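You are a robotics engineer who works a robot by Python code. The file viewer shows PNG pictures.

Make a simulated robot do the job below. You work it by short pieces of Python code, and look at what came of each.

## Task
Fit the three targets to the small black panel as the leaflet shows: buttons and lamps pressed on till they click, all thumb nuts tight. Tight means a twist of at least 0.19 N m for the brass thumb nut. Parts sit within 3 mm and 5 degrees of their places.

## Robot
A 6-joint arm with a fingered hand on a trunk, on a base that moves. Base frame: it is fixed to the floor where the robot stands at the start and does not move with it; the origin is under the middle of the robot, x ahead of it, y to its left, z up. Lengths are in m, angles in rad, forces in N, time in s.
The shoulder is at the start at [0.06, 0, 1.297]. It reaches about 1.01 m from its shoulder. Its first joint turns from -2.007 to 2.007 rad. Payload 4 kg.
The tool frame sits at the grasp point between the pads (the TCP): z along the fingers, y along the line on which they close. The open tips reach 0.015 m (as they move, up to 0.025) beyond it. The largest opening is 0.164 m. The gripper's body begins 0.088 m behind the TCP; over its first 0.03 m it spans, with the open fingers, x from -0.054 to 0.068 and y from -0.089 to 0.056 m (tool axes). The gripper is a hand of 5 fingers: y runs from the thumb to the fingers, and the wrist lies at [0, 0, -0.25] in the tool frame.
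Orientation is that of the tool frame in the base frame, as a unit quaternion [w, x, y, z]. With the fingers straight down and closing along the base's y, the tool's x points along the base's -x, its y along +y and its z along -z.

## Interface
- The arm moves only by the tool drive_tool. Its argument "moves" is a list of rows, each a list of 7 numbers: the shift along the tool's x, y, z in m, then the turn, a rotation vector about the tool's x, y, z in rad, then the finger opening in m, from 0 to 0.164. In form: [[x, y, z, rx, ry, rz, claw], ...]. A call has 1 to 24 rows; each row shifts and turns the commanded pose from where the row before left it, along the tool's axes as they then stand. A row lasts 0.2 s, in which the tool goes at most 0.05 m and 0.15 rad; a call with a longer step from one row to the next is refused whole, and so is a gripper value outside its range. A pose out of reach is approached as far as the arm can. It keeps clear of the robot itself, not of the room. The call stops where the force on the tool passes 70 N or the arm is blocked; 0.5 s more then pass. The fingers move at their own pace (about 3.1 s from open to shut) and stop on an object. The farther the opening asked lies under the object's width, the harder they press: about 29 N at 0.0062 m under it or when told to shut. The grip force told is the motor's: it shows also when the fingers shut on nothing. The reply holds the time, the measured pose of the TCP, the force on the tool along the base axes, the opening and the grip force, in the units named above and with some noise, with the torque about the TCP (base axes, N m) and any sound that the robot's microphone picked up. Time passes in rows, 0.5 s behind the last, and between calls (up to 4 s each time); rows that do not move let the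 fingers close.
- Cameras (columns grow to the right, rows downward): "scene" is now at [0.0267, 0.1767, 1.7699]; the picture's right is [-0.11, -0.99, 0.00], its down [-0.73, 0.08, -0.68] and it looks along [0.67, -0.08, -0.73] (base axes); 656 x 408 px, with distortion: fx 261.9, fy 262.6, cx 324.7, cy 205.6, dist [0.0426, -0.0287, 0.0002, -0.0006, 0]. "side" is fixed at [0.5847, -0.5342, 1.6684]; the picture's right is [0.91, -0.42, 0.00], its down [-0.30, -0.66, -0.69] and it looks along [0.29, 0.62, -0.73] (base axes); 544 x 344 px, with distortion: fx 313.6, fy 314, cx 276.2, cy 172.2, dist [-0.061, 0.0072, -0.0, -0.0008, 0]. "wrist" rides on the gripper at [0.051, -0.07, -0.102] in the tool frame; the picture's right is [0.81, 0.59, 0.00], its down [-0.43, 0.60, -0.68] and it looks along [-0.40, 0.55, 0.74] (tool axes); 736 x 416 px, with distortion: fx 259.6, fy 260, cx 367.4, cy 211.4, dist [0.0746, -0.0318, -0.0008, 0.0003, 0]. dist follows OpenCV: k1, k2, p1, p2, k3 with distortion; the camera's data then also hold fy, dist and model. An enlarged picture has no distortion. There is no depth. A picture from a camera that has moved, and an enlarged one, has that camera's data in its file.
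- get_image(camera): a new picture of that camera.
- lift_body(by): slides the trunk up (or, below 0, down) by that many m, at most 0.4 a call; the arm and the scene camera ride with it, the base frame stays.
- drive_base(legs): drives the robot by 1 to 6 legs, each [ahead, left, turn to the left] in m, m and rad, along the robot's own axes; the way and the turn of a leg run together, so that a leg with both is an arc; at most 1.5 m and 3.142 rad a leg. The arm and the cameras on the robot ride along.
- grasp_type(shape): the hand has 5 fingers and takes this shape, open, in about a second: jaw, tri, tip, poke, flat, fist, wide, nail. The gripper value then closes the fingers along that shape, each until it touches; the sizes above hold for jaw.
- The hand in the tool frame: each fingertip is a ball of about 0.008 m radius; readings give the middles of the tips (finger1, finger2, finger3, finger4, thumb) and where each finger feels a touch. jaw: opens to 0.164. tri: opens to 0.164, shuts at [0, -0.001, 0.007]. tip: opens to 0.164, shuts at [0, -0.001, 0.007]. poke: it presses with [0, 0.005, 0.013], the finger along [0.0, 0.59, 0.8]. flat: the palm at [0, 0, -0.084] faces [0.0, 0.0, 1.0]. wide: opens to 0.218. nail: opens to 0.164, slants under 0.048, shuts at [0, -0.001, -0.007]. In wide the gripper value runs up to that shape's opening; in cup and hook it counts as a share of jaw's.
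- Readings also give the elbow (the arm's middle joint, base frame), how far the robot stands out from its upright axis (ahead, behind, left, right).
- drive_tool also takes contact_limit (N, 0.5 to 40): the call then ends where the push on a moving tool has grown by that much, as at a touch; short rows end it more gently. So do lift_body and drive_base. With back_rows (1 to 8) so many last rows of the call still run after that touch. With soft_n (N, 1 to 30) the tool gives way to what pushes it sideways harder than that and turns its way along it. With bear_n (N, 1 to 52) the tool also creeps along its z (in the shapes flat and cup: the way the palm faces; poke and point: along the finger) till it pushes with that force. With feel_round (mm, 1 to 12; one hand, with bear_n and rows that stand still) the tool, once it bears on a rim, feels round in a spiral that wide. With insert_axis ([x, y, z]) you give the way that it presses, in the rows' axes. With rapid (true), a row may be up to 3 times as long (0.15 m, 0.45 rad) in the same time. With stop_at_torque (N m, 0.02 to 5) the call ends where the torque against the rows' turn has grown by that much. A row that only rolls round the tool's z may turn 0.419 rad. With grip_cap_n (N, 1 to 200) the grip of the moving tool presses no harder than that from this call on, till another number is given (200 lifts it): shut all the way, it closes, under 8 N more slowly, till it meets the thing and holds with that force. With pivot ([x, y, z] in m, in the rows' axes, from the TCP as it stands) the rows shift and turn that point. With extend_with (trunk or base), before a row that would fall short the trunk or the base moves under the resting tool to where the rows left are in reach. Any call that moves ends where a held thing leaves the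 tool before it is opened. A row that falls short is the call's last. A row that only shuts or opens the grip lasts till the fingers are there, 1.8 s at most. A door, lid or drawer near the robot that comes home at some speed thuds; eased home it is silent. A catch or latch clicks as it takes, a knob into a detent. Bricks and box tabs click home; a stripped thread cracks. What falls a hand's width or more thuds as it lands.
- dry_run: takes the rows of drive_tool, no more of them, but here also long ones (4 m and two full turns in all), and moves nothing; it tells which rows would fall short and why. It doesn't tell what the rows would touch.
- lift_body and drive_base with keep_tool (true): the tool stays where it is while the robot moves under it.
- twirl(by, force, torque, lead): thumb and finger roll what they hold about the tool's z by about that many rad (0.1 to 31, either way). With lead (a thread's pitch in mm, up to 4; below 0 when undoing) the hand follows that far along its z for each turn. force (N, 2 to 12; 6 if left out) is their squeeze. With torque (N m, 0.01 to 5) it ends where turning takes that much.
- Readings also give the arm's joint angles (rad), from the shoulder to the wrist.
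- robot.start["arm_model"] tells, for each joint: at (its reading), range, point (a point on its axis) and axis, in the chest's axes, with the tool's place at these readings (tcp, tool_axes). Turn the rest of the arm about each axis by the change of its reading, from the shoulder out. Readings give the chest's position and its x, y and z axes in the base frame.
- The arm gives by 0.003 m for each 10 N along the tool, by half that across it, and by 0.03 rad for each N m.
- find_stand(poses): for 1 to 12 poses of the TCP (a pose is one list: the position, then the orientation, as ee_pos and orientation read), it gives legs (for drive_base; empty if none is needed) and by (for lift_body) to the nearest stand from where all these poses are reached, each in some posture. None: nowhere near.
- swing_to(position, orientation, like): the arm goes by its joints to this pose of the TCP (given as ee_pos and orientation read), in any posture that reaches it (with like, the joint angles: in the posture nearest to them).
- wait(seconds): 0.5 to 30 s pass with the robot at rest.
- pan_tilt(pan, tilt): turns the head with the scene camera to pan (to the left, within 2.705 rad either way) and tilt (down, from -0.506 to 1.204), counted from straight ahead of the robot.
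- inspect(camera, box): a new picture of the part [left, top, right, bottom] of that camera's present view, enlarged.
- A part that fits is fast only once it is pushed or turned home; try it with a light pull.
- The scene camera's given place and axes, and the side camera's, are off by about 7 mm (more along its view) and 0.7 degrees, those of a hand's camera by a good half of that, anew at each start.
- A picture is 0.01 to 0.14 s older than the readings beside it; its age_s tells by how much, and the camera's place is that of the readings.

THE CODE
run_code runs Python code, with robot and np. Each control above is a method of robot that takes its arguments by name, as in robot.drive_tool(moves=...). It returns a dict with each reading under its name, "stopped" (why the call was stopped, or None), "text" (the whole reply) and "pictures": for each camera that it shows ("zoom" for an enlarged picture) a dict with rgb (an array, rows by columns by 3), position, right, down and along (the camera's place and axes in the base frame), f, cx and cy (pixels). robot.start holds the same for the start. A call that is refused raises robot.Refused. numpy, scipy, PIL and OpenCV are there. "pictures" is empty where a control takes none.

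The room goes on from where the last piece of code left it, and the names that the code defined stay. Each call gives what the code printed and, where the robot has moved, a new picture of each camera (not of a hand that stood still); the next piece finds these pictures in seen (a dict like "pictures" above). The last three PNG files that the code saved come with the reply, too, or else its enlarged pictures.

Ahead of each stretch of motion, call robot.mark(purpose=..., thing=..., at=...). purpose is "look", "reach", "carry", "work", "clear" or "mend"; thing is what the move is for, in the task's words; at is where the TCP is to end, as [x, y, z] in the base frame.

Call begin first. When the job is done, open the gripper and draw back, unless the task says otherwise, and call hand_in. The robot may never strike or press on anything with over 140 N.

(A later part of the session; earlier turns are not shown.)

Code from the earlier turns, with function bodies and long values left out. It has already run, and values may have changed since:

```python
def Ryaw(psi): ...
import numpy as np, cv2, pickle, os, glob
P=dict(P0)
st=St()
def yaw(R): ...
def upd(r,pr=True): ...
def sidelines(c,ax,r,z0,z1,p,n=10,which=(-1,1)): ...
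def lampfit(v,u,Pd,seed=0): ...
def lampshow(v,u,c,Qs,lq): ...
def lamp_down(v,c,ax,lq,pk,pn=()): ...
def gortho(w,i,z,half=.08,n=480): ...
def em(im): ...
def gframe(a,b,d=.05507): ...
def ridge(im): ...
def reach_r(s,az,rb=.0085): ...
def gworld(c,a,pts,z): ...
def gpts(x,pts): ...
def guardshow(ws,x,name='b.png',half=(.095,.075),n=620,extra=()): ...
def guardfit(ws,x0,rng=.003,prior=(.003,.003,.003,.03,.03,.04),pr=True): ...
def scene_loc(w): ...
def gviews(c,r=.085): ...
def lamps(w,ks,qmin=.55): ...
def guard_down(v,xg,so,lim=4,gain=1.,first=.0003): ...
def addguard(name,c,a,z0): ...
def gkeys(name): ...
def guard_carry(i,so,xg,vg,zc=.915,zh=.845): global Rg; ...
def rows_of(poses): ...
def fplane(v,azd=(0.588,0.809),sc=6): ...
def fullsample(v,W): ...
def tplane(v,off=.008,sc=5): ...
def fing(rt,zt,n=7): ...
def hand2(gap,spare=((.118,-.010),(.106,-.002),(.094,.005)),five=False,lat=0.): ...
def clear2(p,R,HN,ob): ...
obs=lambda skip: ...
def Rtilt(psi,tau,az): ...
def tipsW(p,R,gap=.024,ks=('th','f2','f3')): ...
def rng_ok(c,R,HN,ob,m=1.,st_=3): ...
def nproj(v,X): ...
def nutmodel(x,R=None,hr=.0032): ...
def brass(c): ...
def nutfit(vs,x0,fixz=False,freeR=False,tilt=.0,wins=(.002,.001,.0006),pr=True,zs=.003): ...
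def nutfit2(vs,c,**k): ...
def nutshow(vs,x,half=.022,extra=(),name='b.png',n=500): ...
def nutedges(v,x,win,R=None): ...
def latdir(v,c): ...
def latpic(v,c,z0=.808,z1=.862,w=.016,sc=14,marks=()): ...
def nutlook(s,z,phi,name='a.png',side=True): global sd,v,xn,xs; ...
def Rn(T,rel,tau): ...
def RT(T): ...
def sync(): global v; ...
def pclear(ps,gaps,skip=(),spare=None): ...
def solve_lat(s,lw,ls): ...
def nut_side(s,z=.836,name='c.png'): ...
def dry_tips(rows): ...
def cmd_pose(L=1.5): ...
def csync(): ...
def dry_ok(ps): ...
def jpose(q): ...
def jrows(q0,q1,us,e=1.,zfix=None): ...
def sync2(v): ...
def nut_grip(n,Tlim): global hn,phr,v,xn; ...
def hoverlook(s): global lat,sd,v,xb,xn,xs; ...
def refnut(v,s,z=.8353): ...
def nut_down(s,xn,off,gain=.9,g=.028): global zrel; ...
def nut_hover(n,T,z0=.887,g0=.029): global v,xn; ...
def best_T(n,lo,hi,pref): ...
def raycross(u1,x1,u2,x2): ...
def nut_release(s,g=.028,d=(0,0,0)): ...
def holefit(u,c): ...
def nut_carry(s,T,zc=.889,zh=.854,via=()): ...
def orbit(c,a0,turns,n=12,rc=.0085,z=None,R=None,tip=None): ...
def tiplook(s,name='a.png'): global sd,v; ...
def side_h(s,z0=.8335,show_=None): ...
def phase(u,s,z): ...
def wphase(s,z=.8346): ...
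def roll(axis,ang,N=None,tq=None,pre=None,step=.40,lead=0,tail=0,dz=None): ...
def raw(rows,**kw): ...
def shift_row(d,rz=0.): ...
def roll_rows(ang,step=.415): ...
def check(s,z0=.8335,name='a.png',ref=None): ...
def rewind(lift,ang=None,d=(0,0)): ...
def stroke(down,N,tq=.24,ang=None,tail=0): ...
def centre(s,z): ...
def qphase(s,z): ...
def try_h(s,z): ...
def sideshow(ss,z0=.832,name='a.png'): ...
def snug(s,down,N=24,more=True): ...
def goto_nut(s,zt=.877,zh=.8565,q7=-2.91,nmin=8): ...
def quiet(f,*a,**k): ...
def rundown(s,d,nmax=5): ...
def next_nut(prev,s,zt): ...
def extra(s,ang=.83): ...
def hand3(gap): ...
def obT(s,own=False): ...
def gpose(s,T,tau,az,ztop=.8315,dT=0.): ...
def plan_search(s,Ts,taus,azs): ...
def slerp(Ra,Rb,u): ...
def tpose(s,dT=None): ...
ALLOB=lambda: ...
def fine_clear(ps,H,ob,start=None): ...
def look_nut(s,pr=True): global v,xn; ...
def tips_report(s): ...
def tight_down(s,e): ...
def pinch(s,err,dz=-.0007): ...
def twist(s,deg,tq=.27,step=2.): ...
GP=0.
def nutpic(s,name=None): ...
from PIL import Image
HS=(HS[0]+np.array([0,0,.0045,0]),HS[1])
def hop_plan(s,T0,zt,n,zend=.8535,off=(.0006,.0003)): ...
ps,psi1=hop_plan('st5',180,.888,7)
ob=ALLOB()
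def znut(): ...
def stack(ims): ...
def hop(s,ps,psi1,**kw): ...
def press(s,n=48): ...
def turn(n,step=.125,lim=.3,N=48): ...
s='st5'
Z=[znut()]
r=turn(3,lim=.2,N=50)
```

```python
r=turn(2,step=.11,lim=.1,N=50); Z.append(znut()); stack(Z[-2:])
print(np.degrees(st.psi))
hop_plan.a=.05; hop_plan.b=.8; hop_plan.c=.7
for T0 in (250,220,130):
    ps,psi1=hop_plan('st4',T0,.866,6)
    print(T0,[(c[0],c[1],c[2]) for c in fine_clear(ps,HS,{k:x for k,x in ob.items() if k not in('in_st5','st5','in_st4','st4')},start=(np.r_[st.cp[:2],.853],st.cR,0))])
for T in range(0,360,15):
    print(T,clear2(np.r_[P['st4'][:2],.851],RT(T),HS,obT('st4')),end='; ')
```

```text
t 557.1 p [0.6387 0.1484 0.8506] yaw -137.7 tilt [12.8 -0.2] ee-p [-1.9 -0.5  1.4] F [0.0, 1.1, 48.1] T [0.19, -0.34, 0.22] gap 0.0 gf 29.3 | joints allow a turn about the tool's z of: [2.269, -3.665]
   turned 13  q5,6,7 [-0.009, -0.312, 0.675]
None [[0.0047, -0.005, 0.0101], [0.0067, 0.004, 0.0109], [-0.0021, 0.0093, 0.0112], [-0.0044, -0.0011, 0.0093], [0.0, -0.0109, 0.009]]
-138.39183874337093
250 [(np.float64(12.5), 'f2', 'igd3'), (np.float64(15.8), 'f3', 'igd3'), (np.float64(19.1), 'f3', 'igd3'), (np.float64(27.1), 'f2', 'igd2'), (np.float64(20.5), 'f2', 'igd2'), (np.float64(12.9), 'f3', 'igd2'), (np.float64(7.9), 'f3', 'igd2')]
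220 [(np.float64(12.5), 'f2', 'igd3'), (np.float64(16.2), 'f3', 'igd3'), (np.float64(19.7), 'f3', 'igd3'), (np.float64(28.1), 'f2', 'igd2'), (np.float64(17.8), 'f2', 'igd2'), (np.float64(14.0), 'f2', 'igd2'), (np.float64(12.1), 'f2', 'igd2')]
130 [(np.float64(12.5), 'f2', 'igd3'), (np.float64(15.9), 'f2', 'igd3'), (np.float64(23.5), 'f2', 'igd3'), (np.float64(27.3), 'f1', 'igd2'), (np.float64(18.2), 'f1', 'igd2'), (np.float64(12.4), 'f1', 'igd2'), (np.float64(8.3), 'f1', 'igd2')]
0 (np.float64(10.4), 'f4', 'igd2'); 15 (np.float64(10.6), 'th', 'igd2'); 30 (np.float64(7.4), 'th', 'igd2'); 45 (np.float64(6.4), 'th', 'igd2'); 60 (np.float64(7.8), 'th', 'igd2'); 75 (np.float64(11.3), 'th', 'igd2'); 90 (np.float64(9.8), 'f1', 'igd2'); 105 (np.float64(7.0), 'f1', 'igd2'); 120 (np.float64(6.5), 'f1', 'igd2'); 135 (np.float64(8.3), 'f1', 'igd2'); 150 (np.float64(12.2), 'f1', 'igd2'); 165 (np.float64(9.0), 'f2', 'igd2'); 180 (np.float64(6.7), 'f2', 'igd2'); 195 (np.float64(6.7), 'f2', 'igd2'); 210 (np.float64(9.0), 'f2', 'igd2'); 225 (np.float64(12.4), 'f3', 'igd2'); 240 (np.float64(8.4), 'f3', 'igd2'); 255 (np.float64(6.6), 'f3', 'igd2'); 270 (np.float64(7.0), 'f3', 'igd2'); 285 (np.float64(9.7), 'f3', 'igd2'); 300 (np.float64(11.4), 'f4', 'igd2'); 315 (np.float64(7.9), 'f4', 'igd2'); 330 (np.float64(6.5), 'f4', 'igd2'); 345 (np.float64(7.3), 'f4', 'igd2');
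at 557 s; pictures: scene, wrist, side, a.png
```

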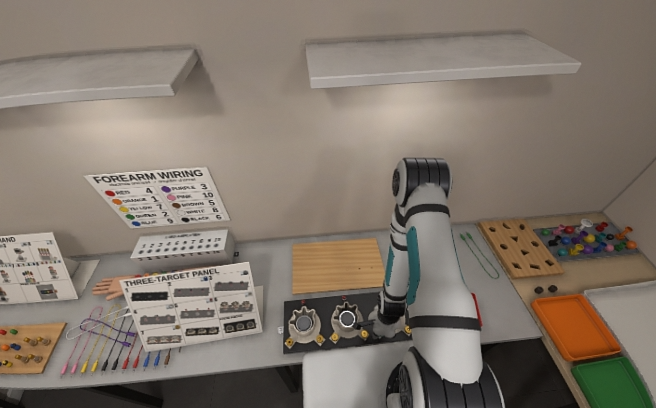

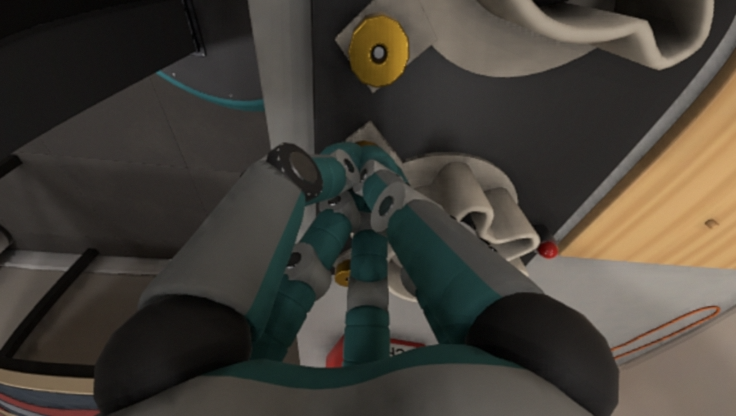

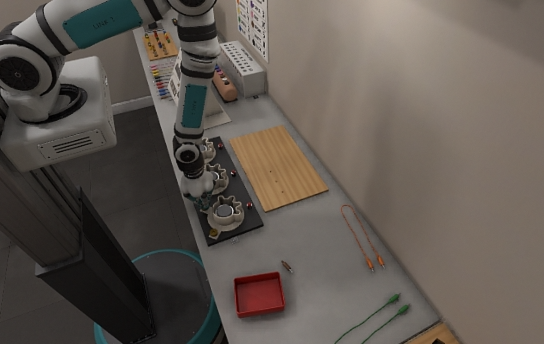

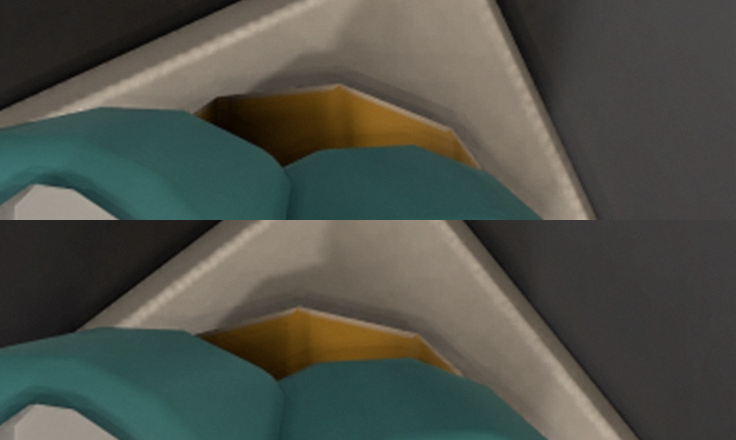

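```python
r=raw([[0,0,.0033,0,0,.04,GP],[0,0,0,0,0,.1,GP],[0,0,0,0,0,.1,GP]],stop_at_torque=.15); print(r['stopped'],r['fingertips']); Z.append(znut()); stack(Z[-3:])
```

```text
t 558.4 p [0.6369 0.1479 0.8515] yaw -151.5 tilt [12.5  6. ] ee-p [-0.9 -0.8 -1. ] F [-1.0, 4.0, 57.6] T [0.37, -0.38, 0.25] gap 0.0 gf 28.7 | joints allow a turn about the tool's z of: [2.094, -3.84]
   turned 14  q5,6,7 [-0.031, -0.314, 0.93]
None [[0.0047, -0.005, 0.0101], [0.0087, 0.0038, 0.0113], [-0.0004, 0.01, 0.0112], [-0.0031, 0.0016, 0.0083], [0.0, -0.0109, 0.009]]
at 558 s; pictures: scene, wrist, side, a.png
```

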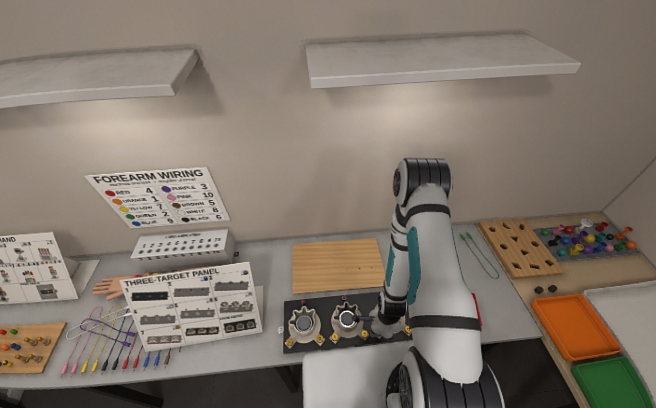

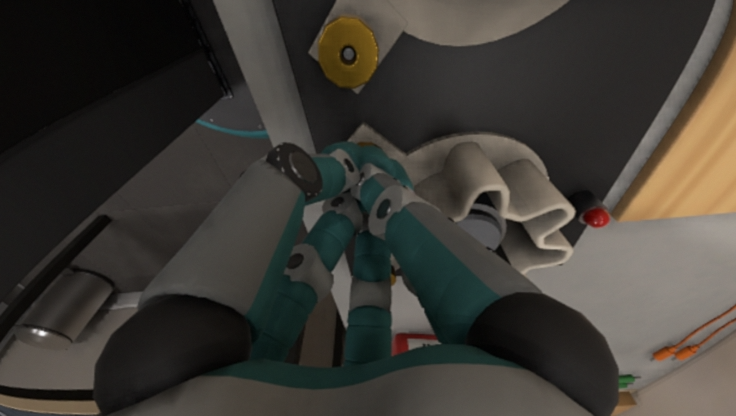

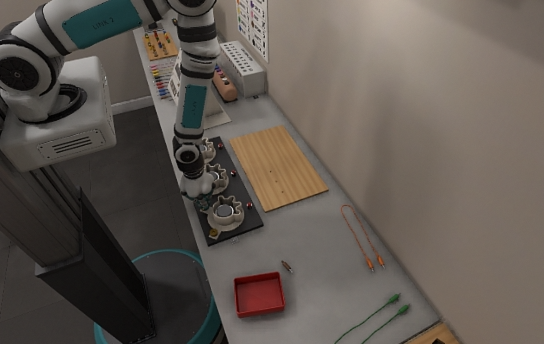

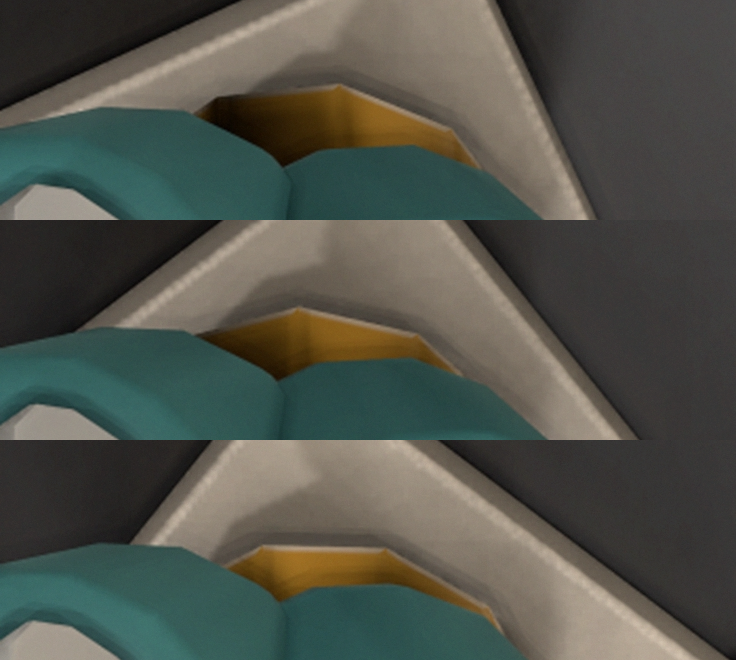

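```python
hop_plan.a=.05; hop_plan.b=.8; hop_plan.c=.6
ps,psi1=hop_plan('st4',118+36,.866,5,zend=.855)
print([c for c in fine_clear(ps,HS,ob,start=(np.r_[st.cp[:2],.853],st.cR,0))]); print(np.round(rows_of(ps),3)); assert dry_ok(ps)
s='st4'; r=hop(s,ps,psi1)
```

```text
[(np.float64(3.4), 'th', 'in_st5'), (np.float64(9.4), 'th', 'in_st5'), (np.float64(14.8), 'f2', 'in_st5'), (np.float64(14.8), 'f1', 'in_st4'), (np.float64(9.3), 'th', 'in_st4'), (np.float64(3.8), 'th', 'in_st4')]
[[ 0.     0.    -0.026  0.001 -0.     0.     0.   ]
 [ 0.003 -0.005 -0.008  0.     0.    -0.14   0.   ]
 [ 0.012 -0.016  0.     0.     0.    -0.14   0.   ]
 [ 0.015 -0.015  0.     0.     0.    -0.14   0.   ]
 [ 0.008 -0.006  0.006  0.     0.    -0.14   0.   ]
 [ 0.     0.     0.005  0.     0.    -0.07   0.   ]]
t 560.0 p [0.6407 0.2033 0.8556] yaw -115.8 tilt [-3.  -3.7] ee-p [-1.5  1.1 -0.1] F [-0.6, 0.5, -0.2] T [0.01, -0.02, -0.02] gap 0.0 gf 29.0 | joints allow a turn about the tool's z of: [2.443, -3.491]
  cp [0.639  0.2034 0.8552] [0.003, -0.293, 0.501] [[0.0059, -0.0054, 0.0102], [0.0093, 0.0036, 0.0111], [0.0018, 0.0092, 0.0101], [-0.0021, 0.0007, 0.0086], [-0.0004, -0.0106, 0.008]] None
at 560 s; pictures: scene, wrist, side
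```

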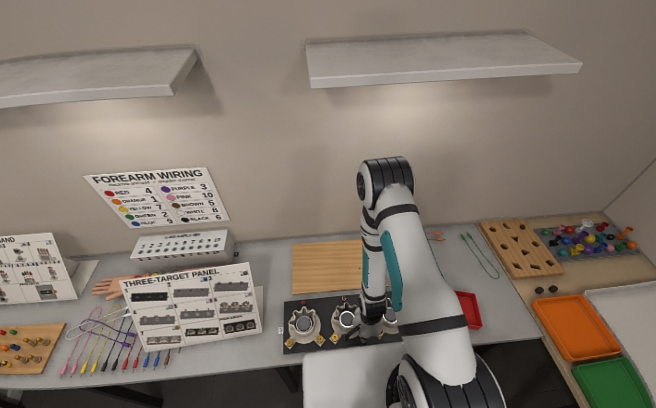

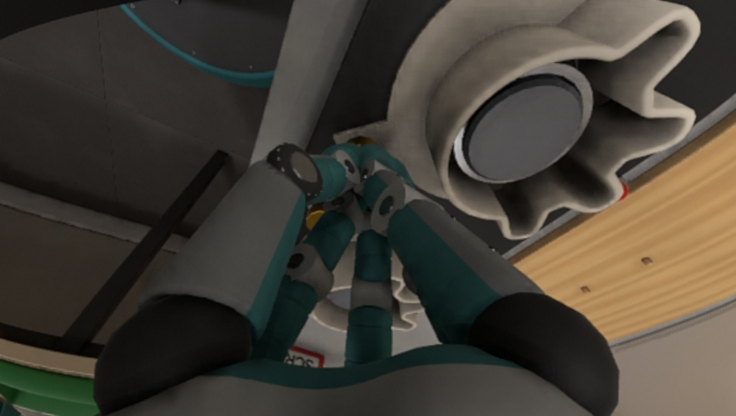

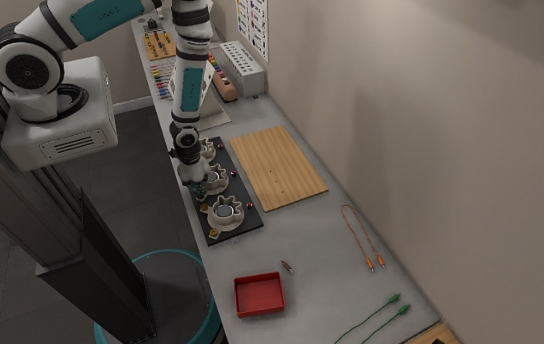

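```python
GP=.004
r=raw([[0,0,.001,0,0,0,GP],[0,0,0,0,0,0,GP]]); print(r['fingertips']); ft=np.array(r['fingertips']); print(np.hypot(ft[:,0],ft[:,1]).round(4), np.degrees(np.arctan2(ft[:,1],ft[:,0])).round())
```

```text
t 560.8 p [0.6399 0.203  0.8555] yaw -115.9 tilt [-2.3 -1.8] ee-p [-1.5 -1.  -0. ] F [1.1, 0.9, -0.8] T [-0.01, 0.0, -0.04] gap 0.0018 gf 0.0 | joints allow a turn about the tool's z of: [2.443, -3.491]
   turned 0  q5,6,7 [0.002, -0.295, 0.501]
[[0.01, -0.0039, 0.0076], [0.0089, 0.0094, 0.0095], [-0.0051, 0.0116, 0.0074], [-0.0094, -0.0017, 0.006], [-0.0001, -0.0124, 0.0074]]
[0.0107 0.0129 0.0127 0.0096 0.0124] [ -21.   47.  114. -170.  -90.]
at 561 s; pictures: scene, wrist, side
```

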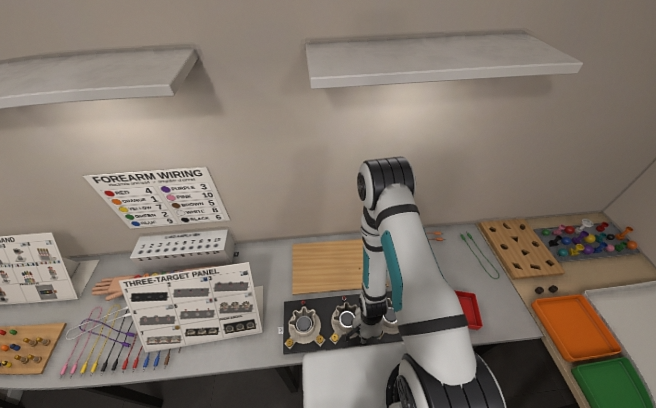

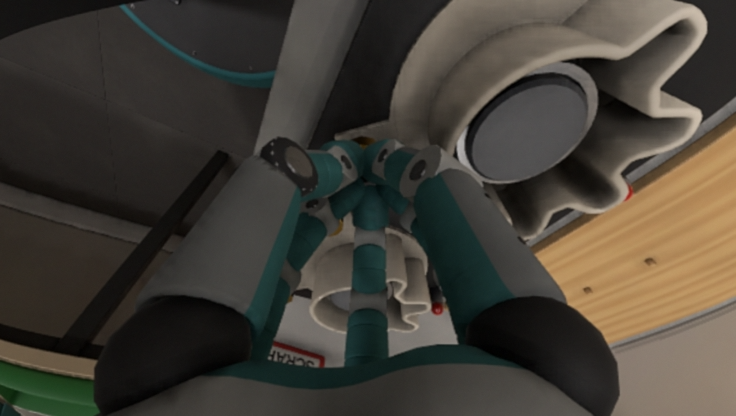

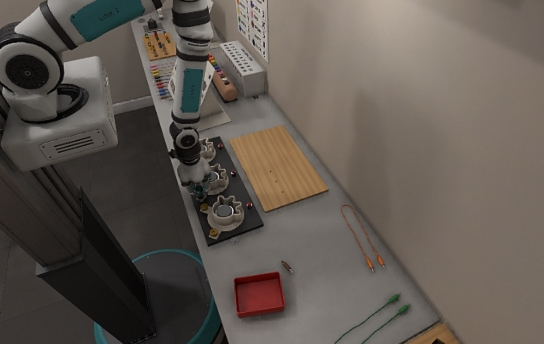

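```python
GP=0.
csync(); d=np.r_[P[s][:2]+np.array([.0004,.0003]),.8545]-st.cp
r=raw([shift_row(d),[0,0,0,0,0,0,GP],[0,0,0,0,0,0,GP]]); print(r['fingertips'])
assert r['grasp_force']>20
r=press(s,50); Z=[znut()]
r=turn(5,lim=.3,N=50); Z.append(znut()); stack(Z)
```

```text
t 561.8 p [0.6402 0.2032 0.8558] yaw -115.9 tilt [-3.2 -3.2] ee-p [-0.8  1.4  0.1] F [-0.5, -0.2, -0.1] T [0.01, 0.0, 0.02] gap 0.0 gf 29.2 | mean force: [0.02, -0.11, 0.3] ; joints allow a turn about the tool's z of: [2.443, -3.491]
   turned 0  q5,6,7 [0.002, -0.295, 0.504]
[[0.0045, -0.001, 0.0088], [0.0057, 0.0083, 0.0111], [-0.0039, 0.0082, 0.0101], [-0.0064, -0.0003, 0.0085], [0.0, -0.0091, 0.0078]]
t 563.3 p [0.6396 0.2029 0.8522] yaw -116.0 tilt [ 7.6 -8.3] ee-p [-0.5  0.1 -1.4] F [1.1, -3.7, 47.7] T [-0.15, -0.18, 0.03] gap 0.0 gf 10.8 | mean force: [1.24, -2.45, 33.68] ; touch: [-, -, [-0.0046, 0.0055, 0.0143], -, -] ; joints allow a turn about the tool's z of: [2.443, -3.491]
   turned -0  q5,6,7 [0.023, -0.307, 0.489]
[[0.0051, -0.003, 0.0096], [0.0058, 0.0064, 0.0112], [-0.0042, 0.0068, 0.0089], [-0.0073, -0.0036, 0.008], [0.0003, -0.0116, 0.0087]]
t 564.8 p [0.6404 0.2026 0.8519] yaw -151.5 tilt [  4.3 -10.2] ee-p [-1.3 -0.1 -0.9] F [2.2, -5.8, 50.1] T [-0.19, -0.09, 0.06] gap 0.0 gf 14.5 | touch: [-, -, [-0.0037, 0.0053, 0.0158], -, -] ; joints allow a turn about the tool's z of: [1.745, -4.014]
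   turned 36  q5,6,7 [0.031, -0.305, 1.101]
None [[0.0051, -0.003, 0.0096], [0.0082, 0.0062, 0.0115], [-0.0025, 0.0087, 0.0101], [-0.0061, -0.0021, 0.0095], [-0.0001, -0.011, 0.009]]
at 565 s; pictures: scene, wrist, side, a.png
```

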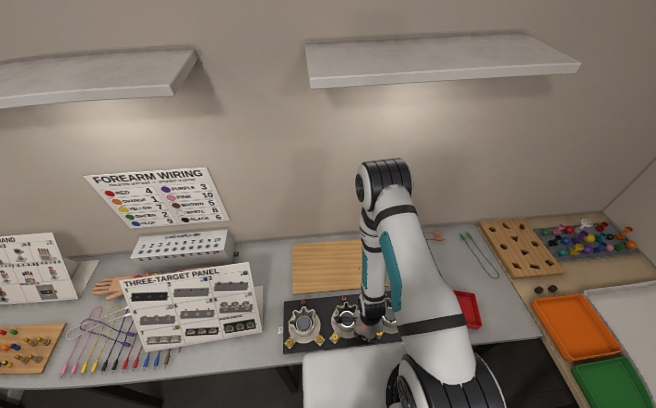

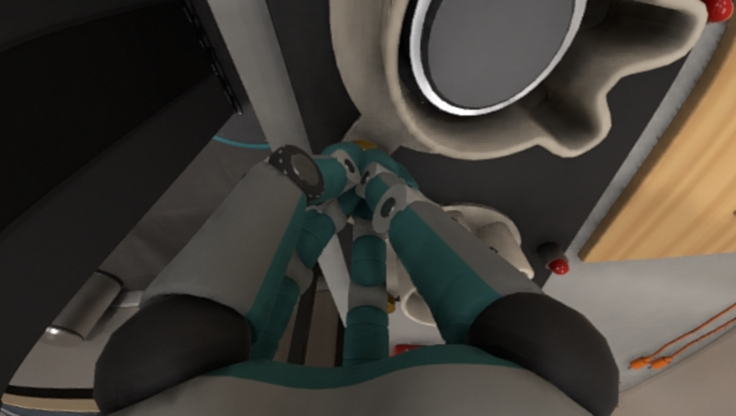

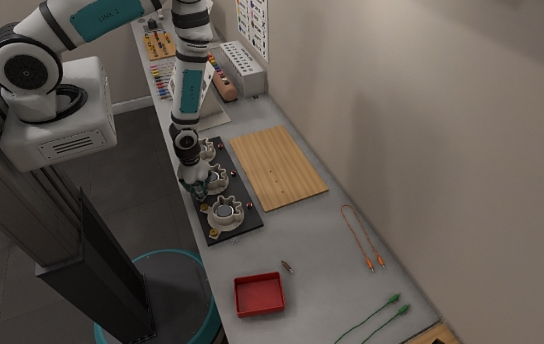

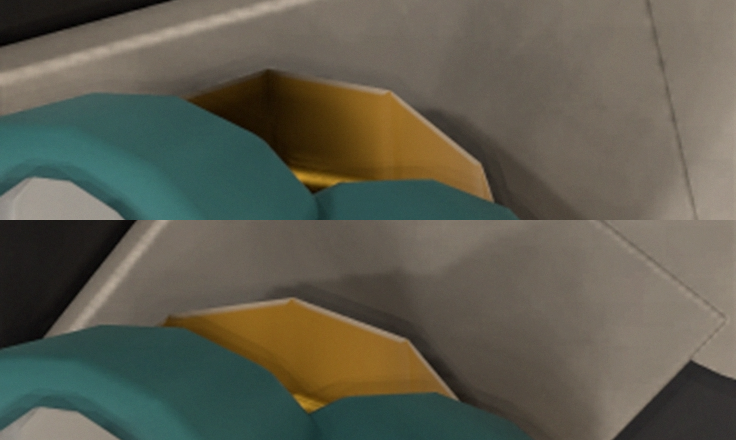

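```python
r=turn(2,lim=.25,N=50); Z.append(znut()); stack(Z)
```

```text
t 565.7 p [0.6396 0.2021 0.8517] yaw -166.2 tilt [ 5.6 -5.3] ee-p [-0.5 -0.9 -0.7] F [1.0, -7.9, 47.7] T [-0.29, -0.06, 0.11] gap 0.0 gf 22.0 | touch: [-, -, [-0.0009, 0.0064, 0.0143], -, -] ; joints allow a turn about the tool's z of: [1.571, -4.363]
   turned 14  q5,6,7 [0.016, -0.307, 1.365]
None [[0.0055, -0.0025, 0.0099], [0.0104, 0.0062, 0.0121], [-0.0004, 0.0084, 0.0083], [-0.006, -0.0006, 0.0083], [0.0001, -0.0104, 0.0079]]
at 566 s; pictures: scene, wrist, side, a.png
```

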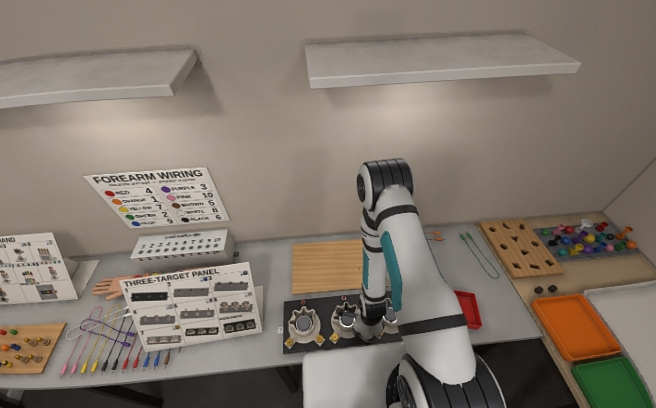

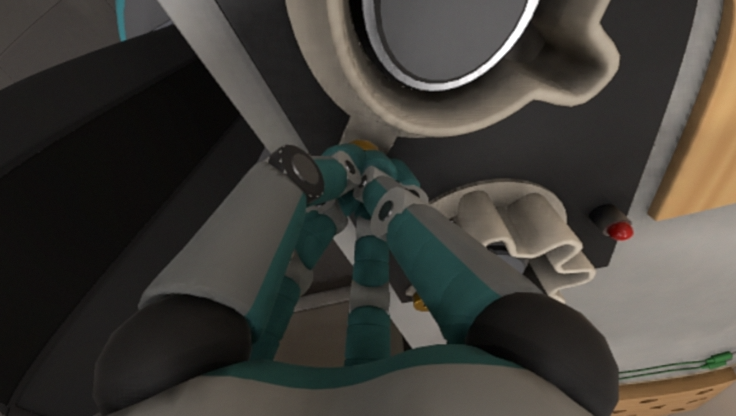

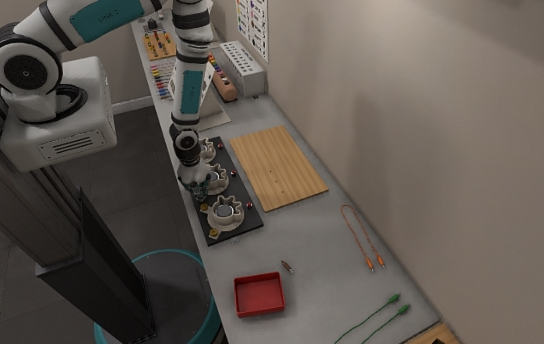

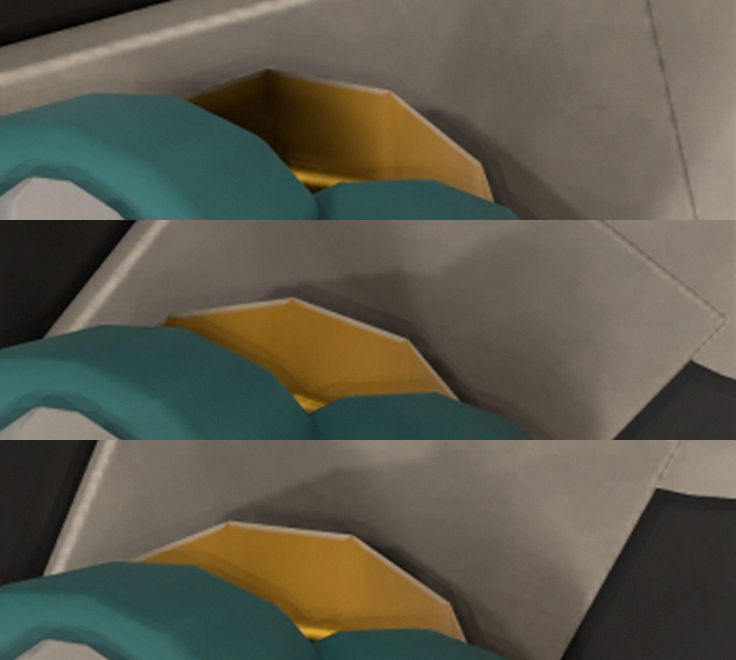

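```python
csync(); print(st.cp)
print(clear2(np.r_[P[s][:2],.868],RT(117),hand2(.035,five=True),obT('st4')), min(clear2(np.r_[P[s][:2],.868],RT(T),hand2(.035,five=True),obT('st4')) for T in range(100,200,5)))
robot.mark(purpose='mend',thing='thumb nut',at=[*map(float,P[s][:2]),.869])
d=np.r_[P[s][:2]+np.array([.0004,.0003]),.869]-st.cp
rows=[shift_row([0,0,.023]),[*(np.array([d[0],d[1],d[2]-.023])@st.cR),0,0,-.14,.024],[0,0,0,0,0,-.4,.024],[0,0,0,0,0,-.4,.024],[0,0,0,0,0,-.4,0.],[0,0,0,0,0,0,0.],[0,0,0,0,0,0,0.]]
r=raw(rows); print(r['fingertips'],r['grasp_force'])
```

```text
[0.6389 0.2035 0.8359]
(np.float64(5.4), 'f1', 'igd2') (np.float64(5.4), 'f1', 'igd2')
t 567.6 p [0.6403 0.2036 0.8706] yaw -89.5 tilt [-0.9 -3.3] ee-p [-0.3 -0.2 -1.1] F [-0.8, 0.0, 0.8] T [0.0, 0.01, -0.03] gap 0.0 gf 21.4 | mean force: [-0.05, 0.19, 0.33] ; joints allow a turn about the tool's z of: [2.967, -2.967]
   turned -77  q5,6,7 [0.005, -0.284, 0.04]
[[0.009, -0.0033, 0.0112], [0.0064, 0.008, 0.012], [-0.0059, 0.0083, 0.0117], [-0.0088, -0.0021, 0.0115], [0.0002, -0.0094, 0.0089]] 21.4
at 568 s; pictures: scene, wrist, side
```

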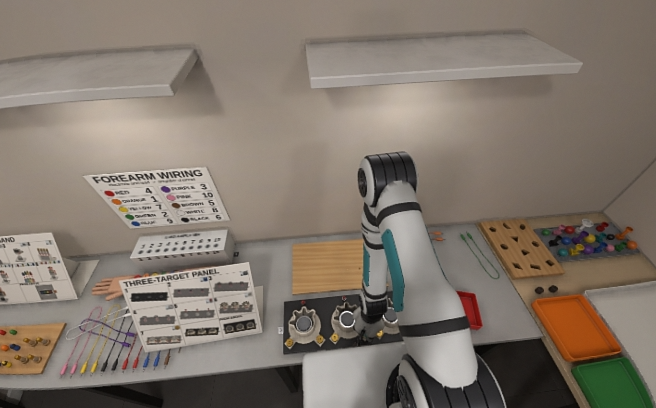

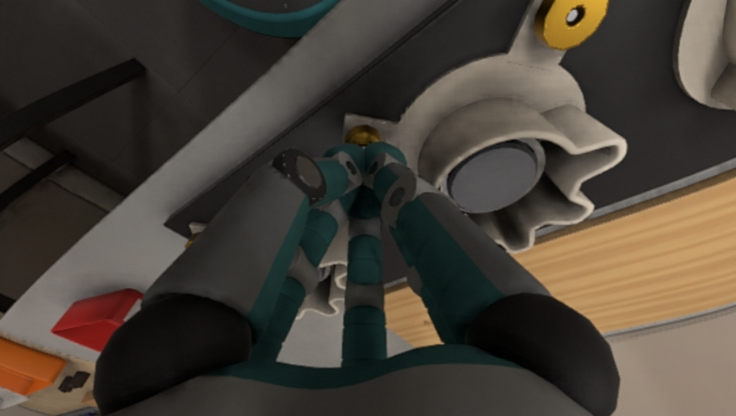

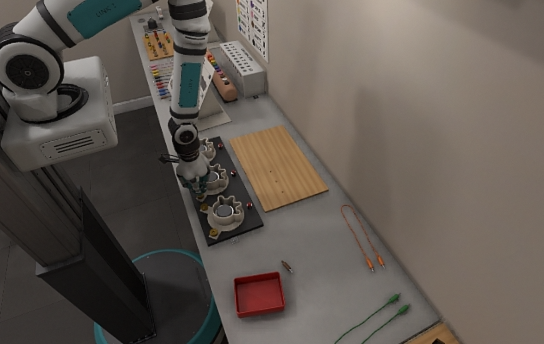

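```python
g=robot.get_image(camera='wrist'); print({k:g[k] for k in g if k in('clock','fingertips','grasp_force','touch','ee_pos')}); print(g['text'][:600])
```

```text
{}
taken
at 568 s; pictures: none, as the robot has not moved
```

```python
robot.mark(purpose='reach',thing='thumb nut',at=[*map(float,P[s][:2]),.851])
csync(); d=np.r_[P[s][:2]+np.array([.0004,.0003]),.8545]-st.cp
r=raw([shift_row(d)]); print(r['fingertips'],r['grasp_force'])
ft=np.array(r['fingertips'])
if ft[:4,2].min()>.0093 and r['grasp_force']>26:
    r=press(s,48); Z=[znut()]
```

```text
t 568.3 p [0.6407 0.2046 0.8555] yaw -89.5 tilt [-1.  -2.1] ee-p [-1.2  0.3 -1. ] F [0.0, 0.8, -0.1] T [-0.02, -0.01, -0.01] gap 0.0 gf 29.4 | joints allow a turn about the tool's z of: [2.967, -2.967]
   turned 0  q5,6,7 [0.005, -0.295, 0.04]
[[0.0064, -0.0013, 0.012], [0.0045, 0.0054, 0.0118], [-0.0051, 0.0062, 0.0097], [-0.0076, -0.0026, 0.0097], [0.0001, -0.0069, 0.0072]] 29.4
t 569.8 p [0.6409 0.2037 0.8519] yaw -89.5 tilt [ 2.4 -1. ] ee-p [-2.5 -0.7 -0.2] F [0.7, 1.2, 46.9] T [0.06, 0.0, -0.03] gap 0.0 gf 19.9 | mean force: [-0.11, 0.73, 34.84] ; joints allow a turn about the tool's z of: [2.967, -2.967]
   turned -0  q5,6,7 [-0.002, -0.3, 0.044]
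[[0.0064, -0.0013, 0.012], [0.0048, 0.007, 0.0107], [-0.0037, 0.0054, 0.01], [-0.0076, -0.0026, 0.0097], [0.0004, -0.0083, 0.0079]]
at 570 s; pictures: scene, wrist, side, 2286_zoom.png
```

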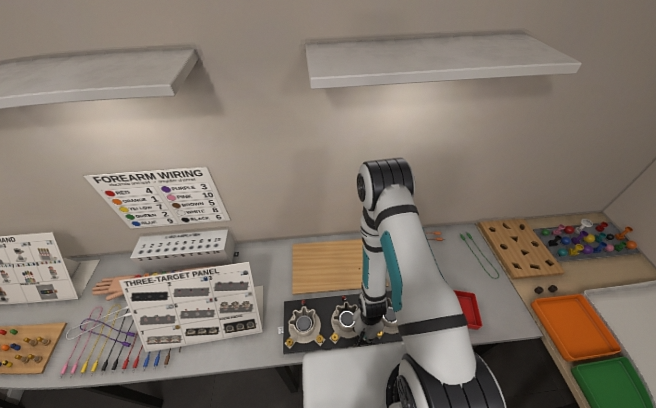

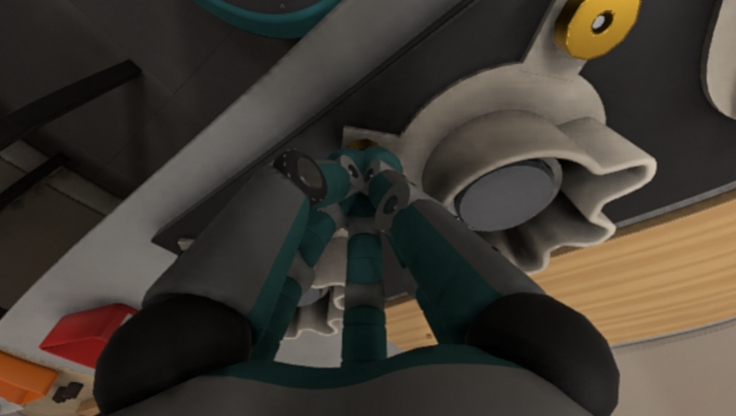

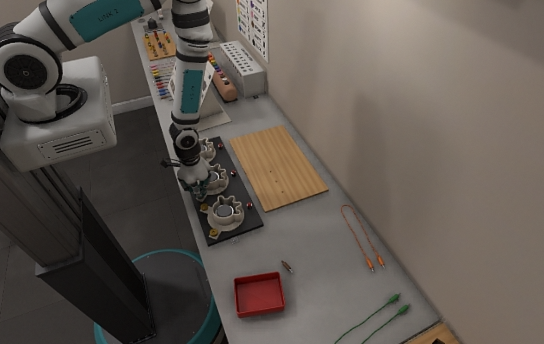

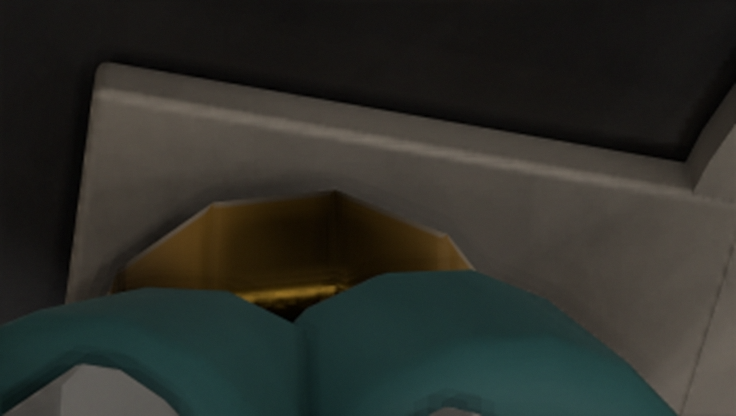

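```python
r=turn(4,lim=.3,N=50); Z.append(znut()); stack(Z)
```

```text
t 571.8 p [0.6391 0.2038 0.8519] yaw -117.3 tilt [0.3 1.1] ee-p [-0.6  0.5  0.1] F [-1.8, -2.2, 48.7] T [0.07, -0.06, 0.23] gap 0.0 gf 29.4 | joints allow a turn about the tool's z of: [2.443, -3.491]
   turned 29  q5,6,7 [-0.01, -0.3, 0.538]
None [[0.0057, -0.0027, 0.0107], [0.0066, 0.006, 0.012], [-0.003, 0.0056, 0.0104], [-0.0066, -0.0019, 0.01], [-0.0005, -0.0079, 0.007]]
at 572 s; pictures: scene, wrist, side, a.png
```

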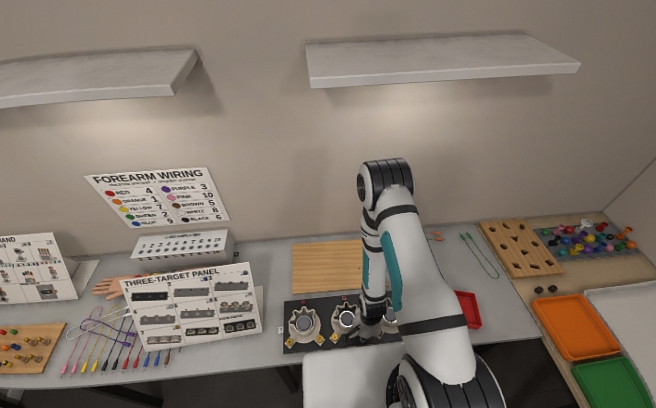

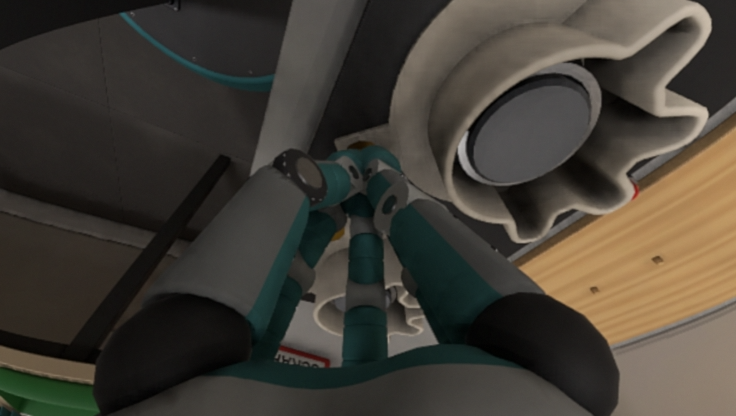

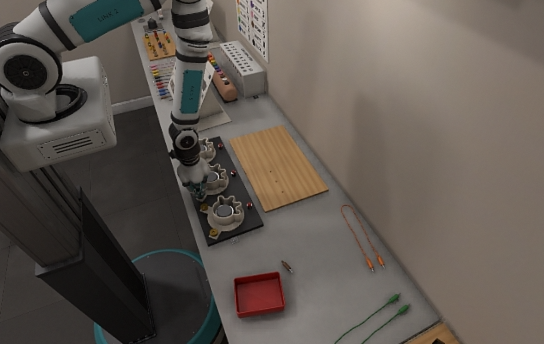

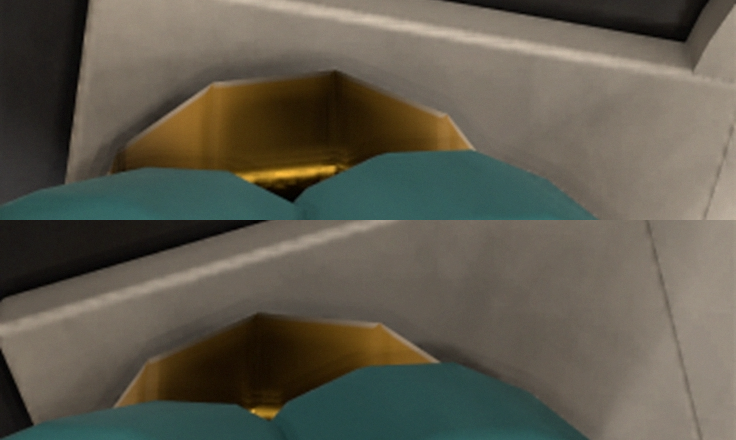

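```python
r=raw([[0,0,.003,0,0,.05,GP],[0,0,0,0,0,.11,GP],[0,0,0,0,0,.11,GP]],stop_at_torque=.15); print(r['stopped'],r['fingertips']); Z.append(znut()); stack(Z[-3:])
```

```text
t 572.8 p [0.639  0.2046 0.8528] yaw -132.7 tilt [7.8 5.4] ee-p [-0.9 -0.2 -0.9] F [-1.2, 0.3, 61.5] T [0.13, -0.13, 0.31] gap 0.0 gf 28.9 | joints allow a turn about the tool's z of: [2.094, -3.84]
   turned 15  q5,6,7 [-0.019, -0.314, 0.812]
None [[0.0058, -0.0041, 0.0104], [0.0066, 0.006, 0.012], [-0.003, 0.0056, 0.0104], [-0.0066, -0.0019, 0.01], [-0.0005, -0.0079, 0.007]]
at 573 s; pictures: scene, wrist, side, a.png
```

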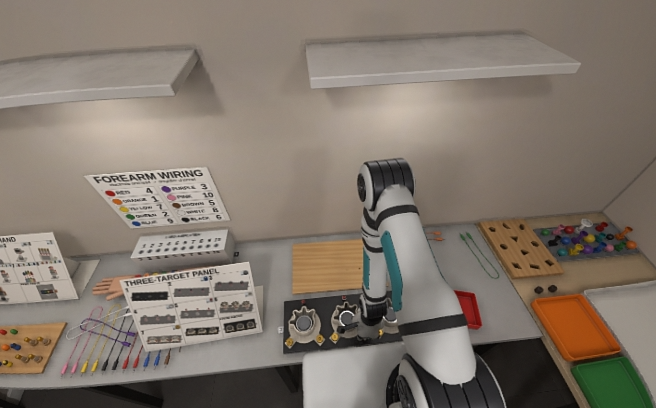

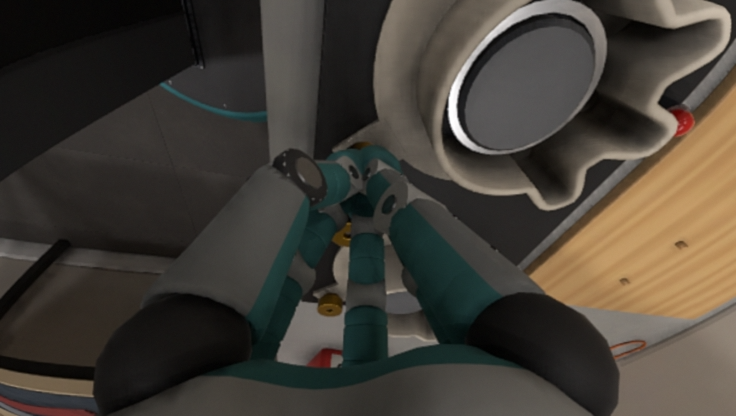

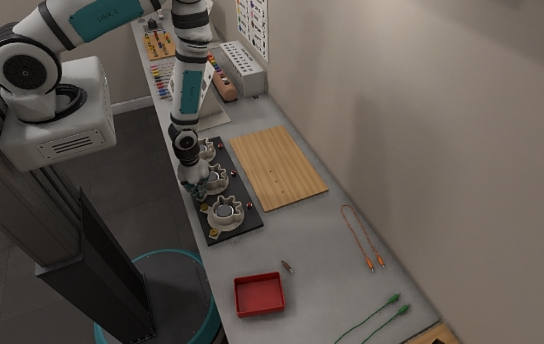

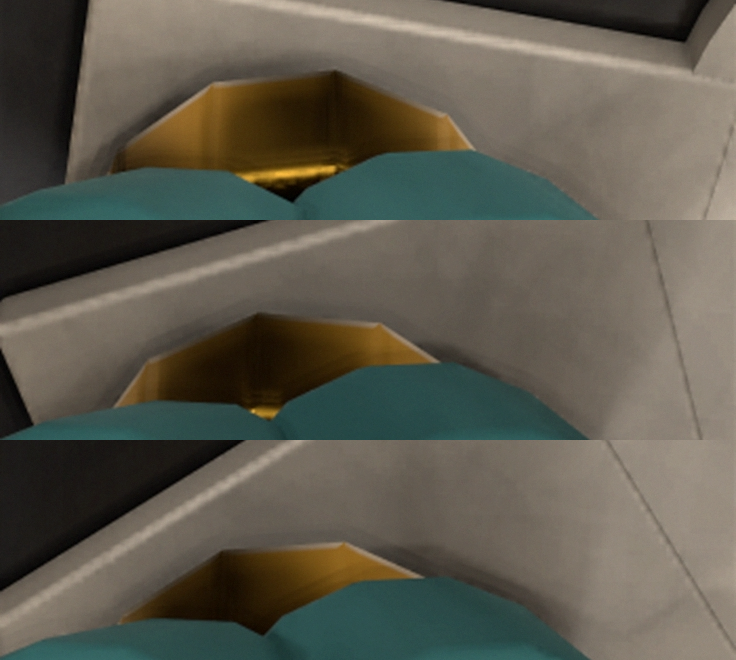

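```python
hop_plan.a=.1; hop_plan.b=.85; hop_plan.c=.7
csync(); T0=np.degrees(st.psi)+270+56
ps,psi1=hop_plan('st3',T0,.888,8,zend=.8545,off=(.0003,.0003))
print([c for c in fine_clear(ps,HS,ob,start=(np.r_[st.cp[:2],.853],st.cR,0))]); print(np.round(rows_of(ps),3)); assert dry_ok(ps)
s='st3'; r=hop(s,ps,psi1)
ft=np.array(r['fingertips'])
if not r['stopped'] and abs(r['force'][2])<8 and np.linalg.norm(np.array(r['ee_pos'])-ps[-1][0])<.003 and r['grasp_force']>26:
    r=press(s,50); Z=[znut()]
```

```text
[(np.float64(3.4), 'th', 'in_st4'), (np.float64(13.0), 'th', 'in_st4'), (np.float64(22.6), 'f2', 'igd2'), (np.float64(14.6), 'f2', 'igd2'), (np.float64(13.1), 'f2', 'igd2'), (np.float64(14.3), 'f3', 'igd2'), (np.float64(18.3), 'f3', 'igd2'), (np.float64(17.3), 'th', 'in_st3'), (np.float64(3.3), 'th', 'in_st3')]
[[ 0.     0.    -0.025  0.     0.     0.     0.   ]
 [ 0.    -0.    -0.019  0.     0.    -0.136  0.   ]
 [ 0.009 -0.006 -0.011  0.     0.    -0.136  0.   ]
 [ 0.02  -0.01   0.     0.     0.    -0.136  0.   ]
 [ 0.025 -0.009  0.     0.     0.    -0.136  0.   ]
 [ 0.025 -0.005  0.     0.     0.    -0.136  0.   ]
 [ 0.018 -0.001  0.006  0.     0.    -0.136  0.   ]
 [ 0.005  0.     0.014  0.     0.    -0.136  0.   ]
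 [ 0.     0.     0.014  0.     0.    -0.027  0.   ]]
t 575.1 p [0.6407 0.3144 0.8547] yaw -77.5 tilt [-0.1 -2.4] ee-p [-1.   1.5 -0.5] F [-0.3, 0.1, -0.2] T [-0.01, -0.03, 0.04] gap 0.0 gf 29.2 | joints allow a turn about the tool's z of: [2.793, -3.142]
  cp [0.6403 0.3143 0.8538] [0.002, -0.225, 0.232] [[0.0067, -0.003, 0.0107], [0.0049, 0.0065, 0.0106], [-0.0039, 0.0058, 0.0097], [-0.0066, -0.0019, 0.01], [-0.0005, -0.0079, 0.007]] None
t 576.2 p [0.6405 0.316  0.8521] yaw -77.6 tilt [1.8 3.4] ee-p [ 0.2  0.5 -0.7] F [0.9, -1.4, 49.0] T [0.1, 0.05, 0.03] gap 0.0 gf 28.7 | mean force: [0.31, -0.97, 31.44] ; joints allow a turn about the tool's z of: [2.793, -3.142]
   turned -0  q5,6,7 [-0.012, -0.227, 0.246]
[[0.0067, -0.003, 0.0107], [0.0049, 0.0065, 0.0106], [-0.0039, 0.0058, 0.0097], [-0.0066, -0.0019, 0.01], [-0.0005, -0.0079, 0.007]]
at 576 s; pictures: scene, wrist, side, 2319_zoom.png
```

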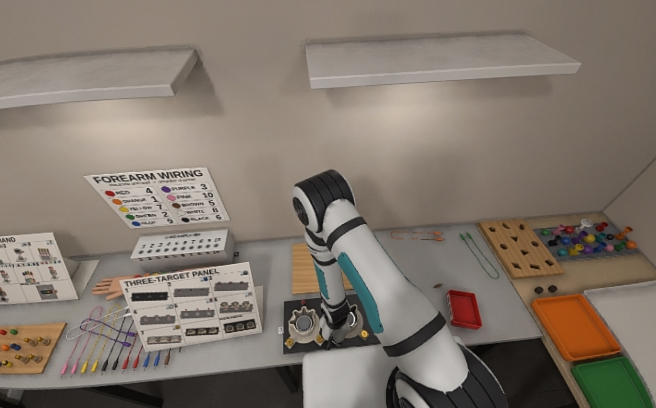

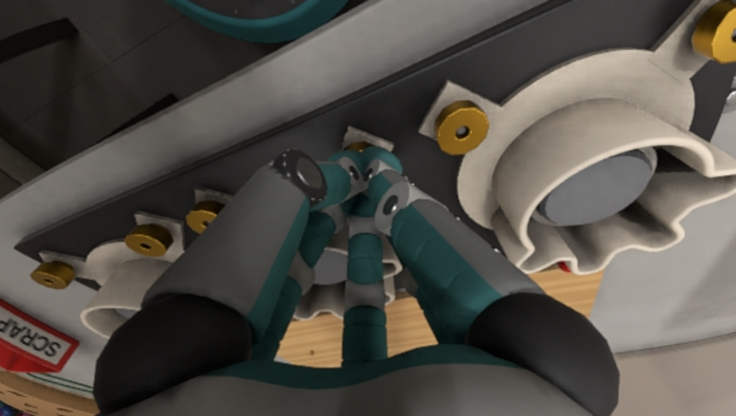

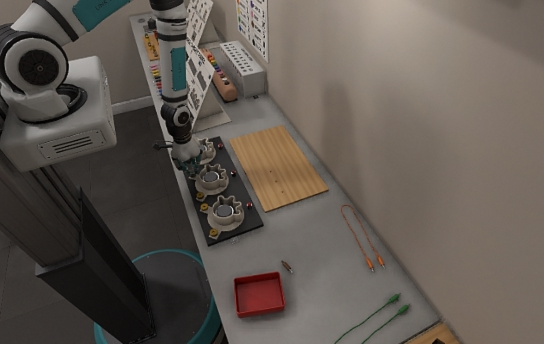

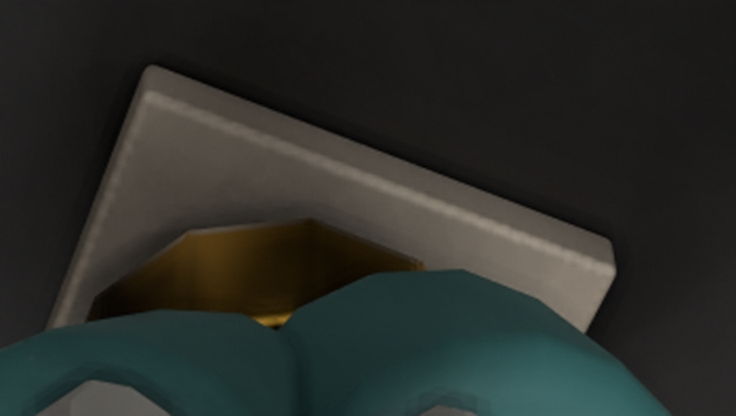

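```python
def wring(n=5,lim=.27,dz=.0027):
    r=raw([[0,0,dz,0,0,.09,GP]]+[[0,0,0,0,0,.125,GP]]*n,stop_at_torque=lim); print(r['stopped'],r['fingertips']); Z.append(znut()); stack(Z[-3:]); return r
r=wring(5)
```

```text
t 578.2 p [0.6406 0.3139 0.8521] yaw -117.8 tilt [4.6 2.1] ee-p [-0.4  2.1 -0.8] F [-1.0, -1.5, 55.5] T [0.18, -0.1, 0.25] gap 0.0 gf 29.0 | joints allow a turn about the tool's z of: [2.094, -3.84]
   turned 41  q5,6,7 [-0.007, -0.229, 0.942]
None [[0.0066, -0.0035, 0.0102], [0.0057, 0.0062, 0.011], [-0.0031, 0.0062, 0.0096], [-0.0066, -0.0019, 0.01], [-0.0005, -0.0079, 0.007]]
at 578 s; pictures: scene, wrist, side, a.png
```

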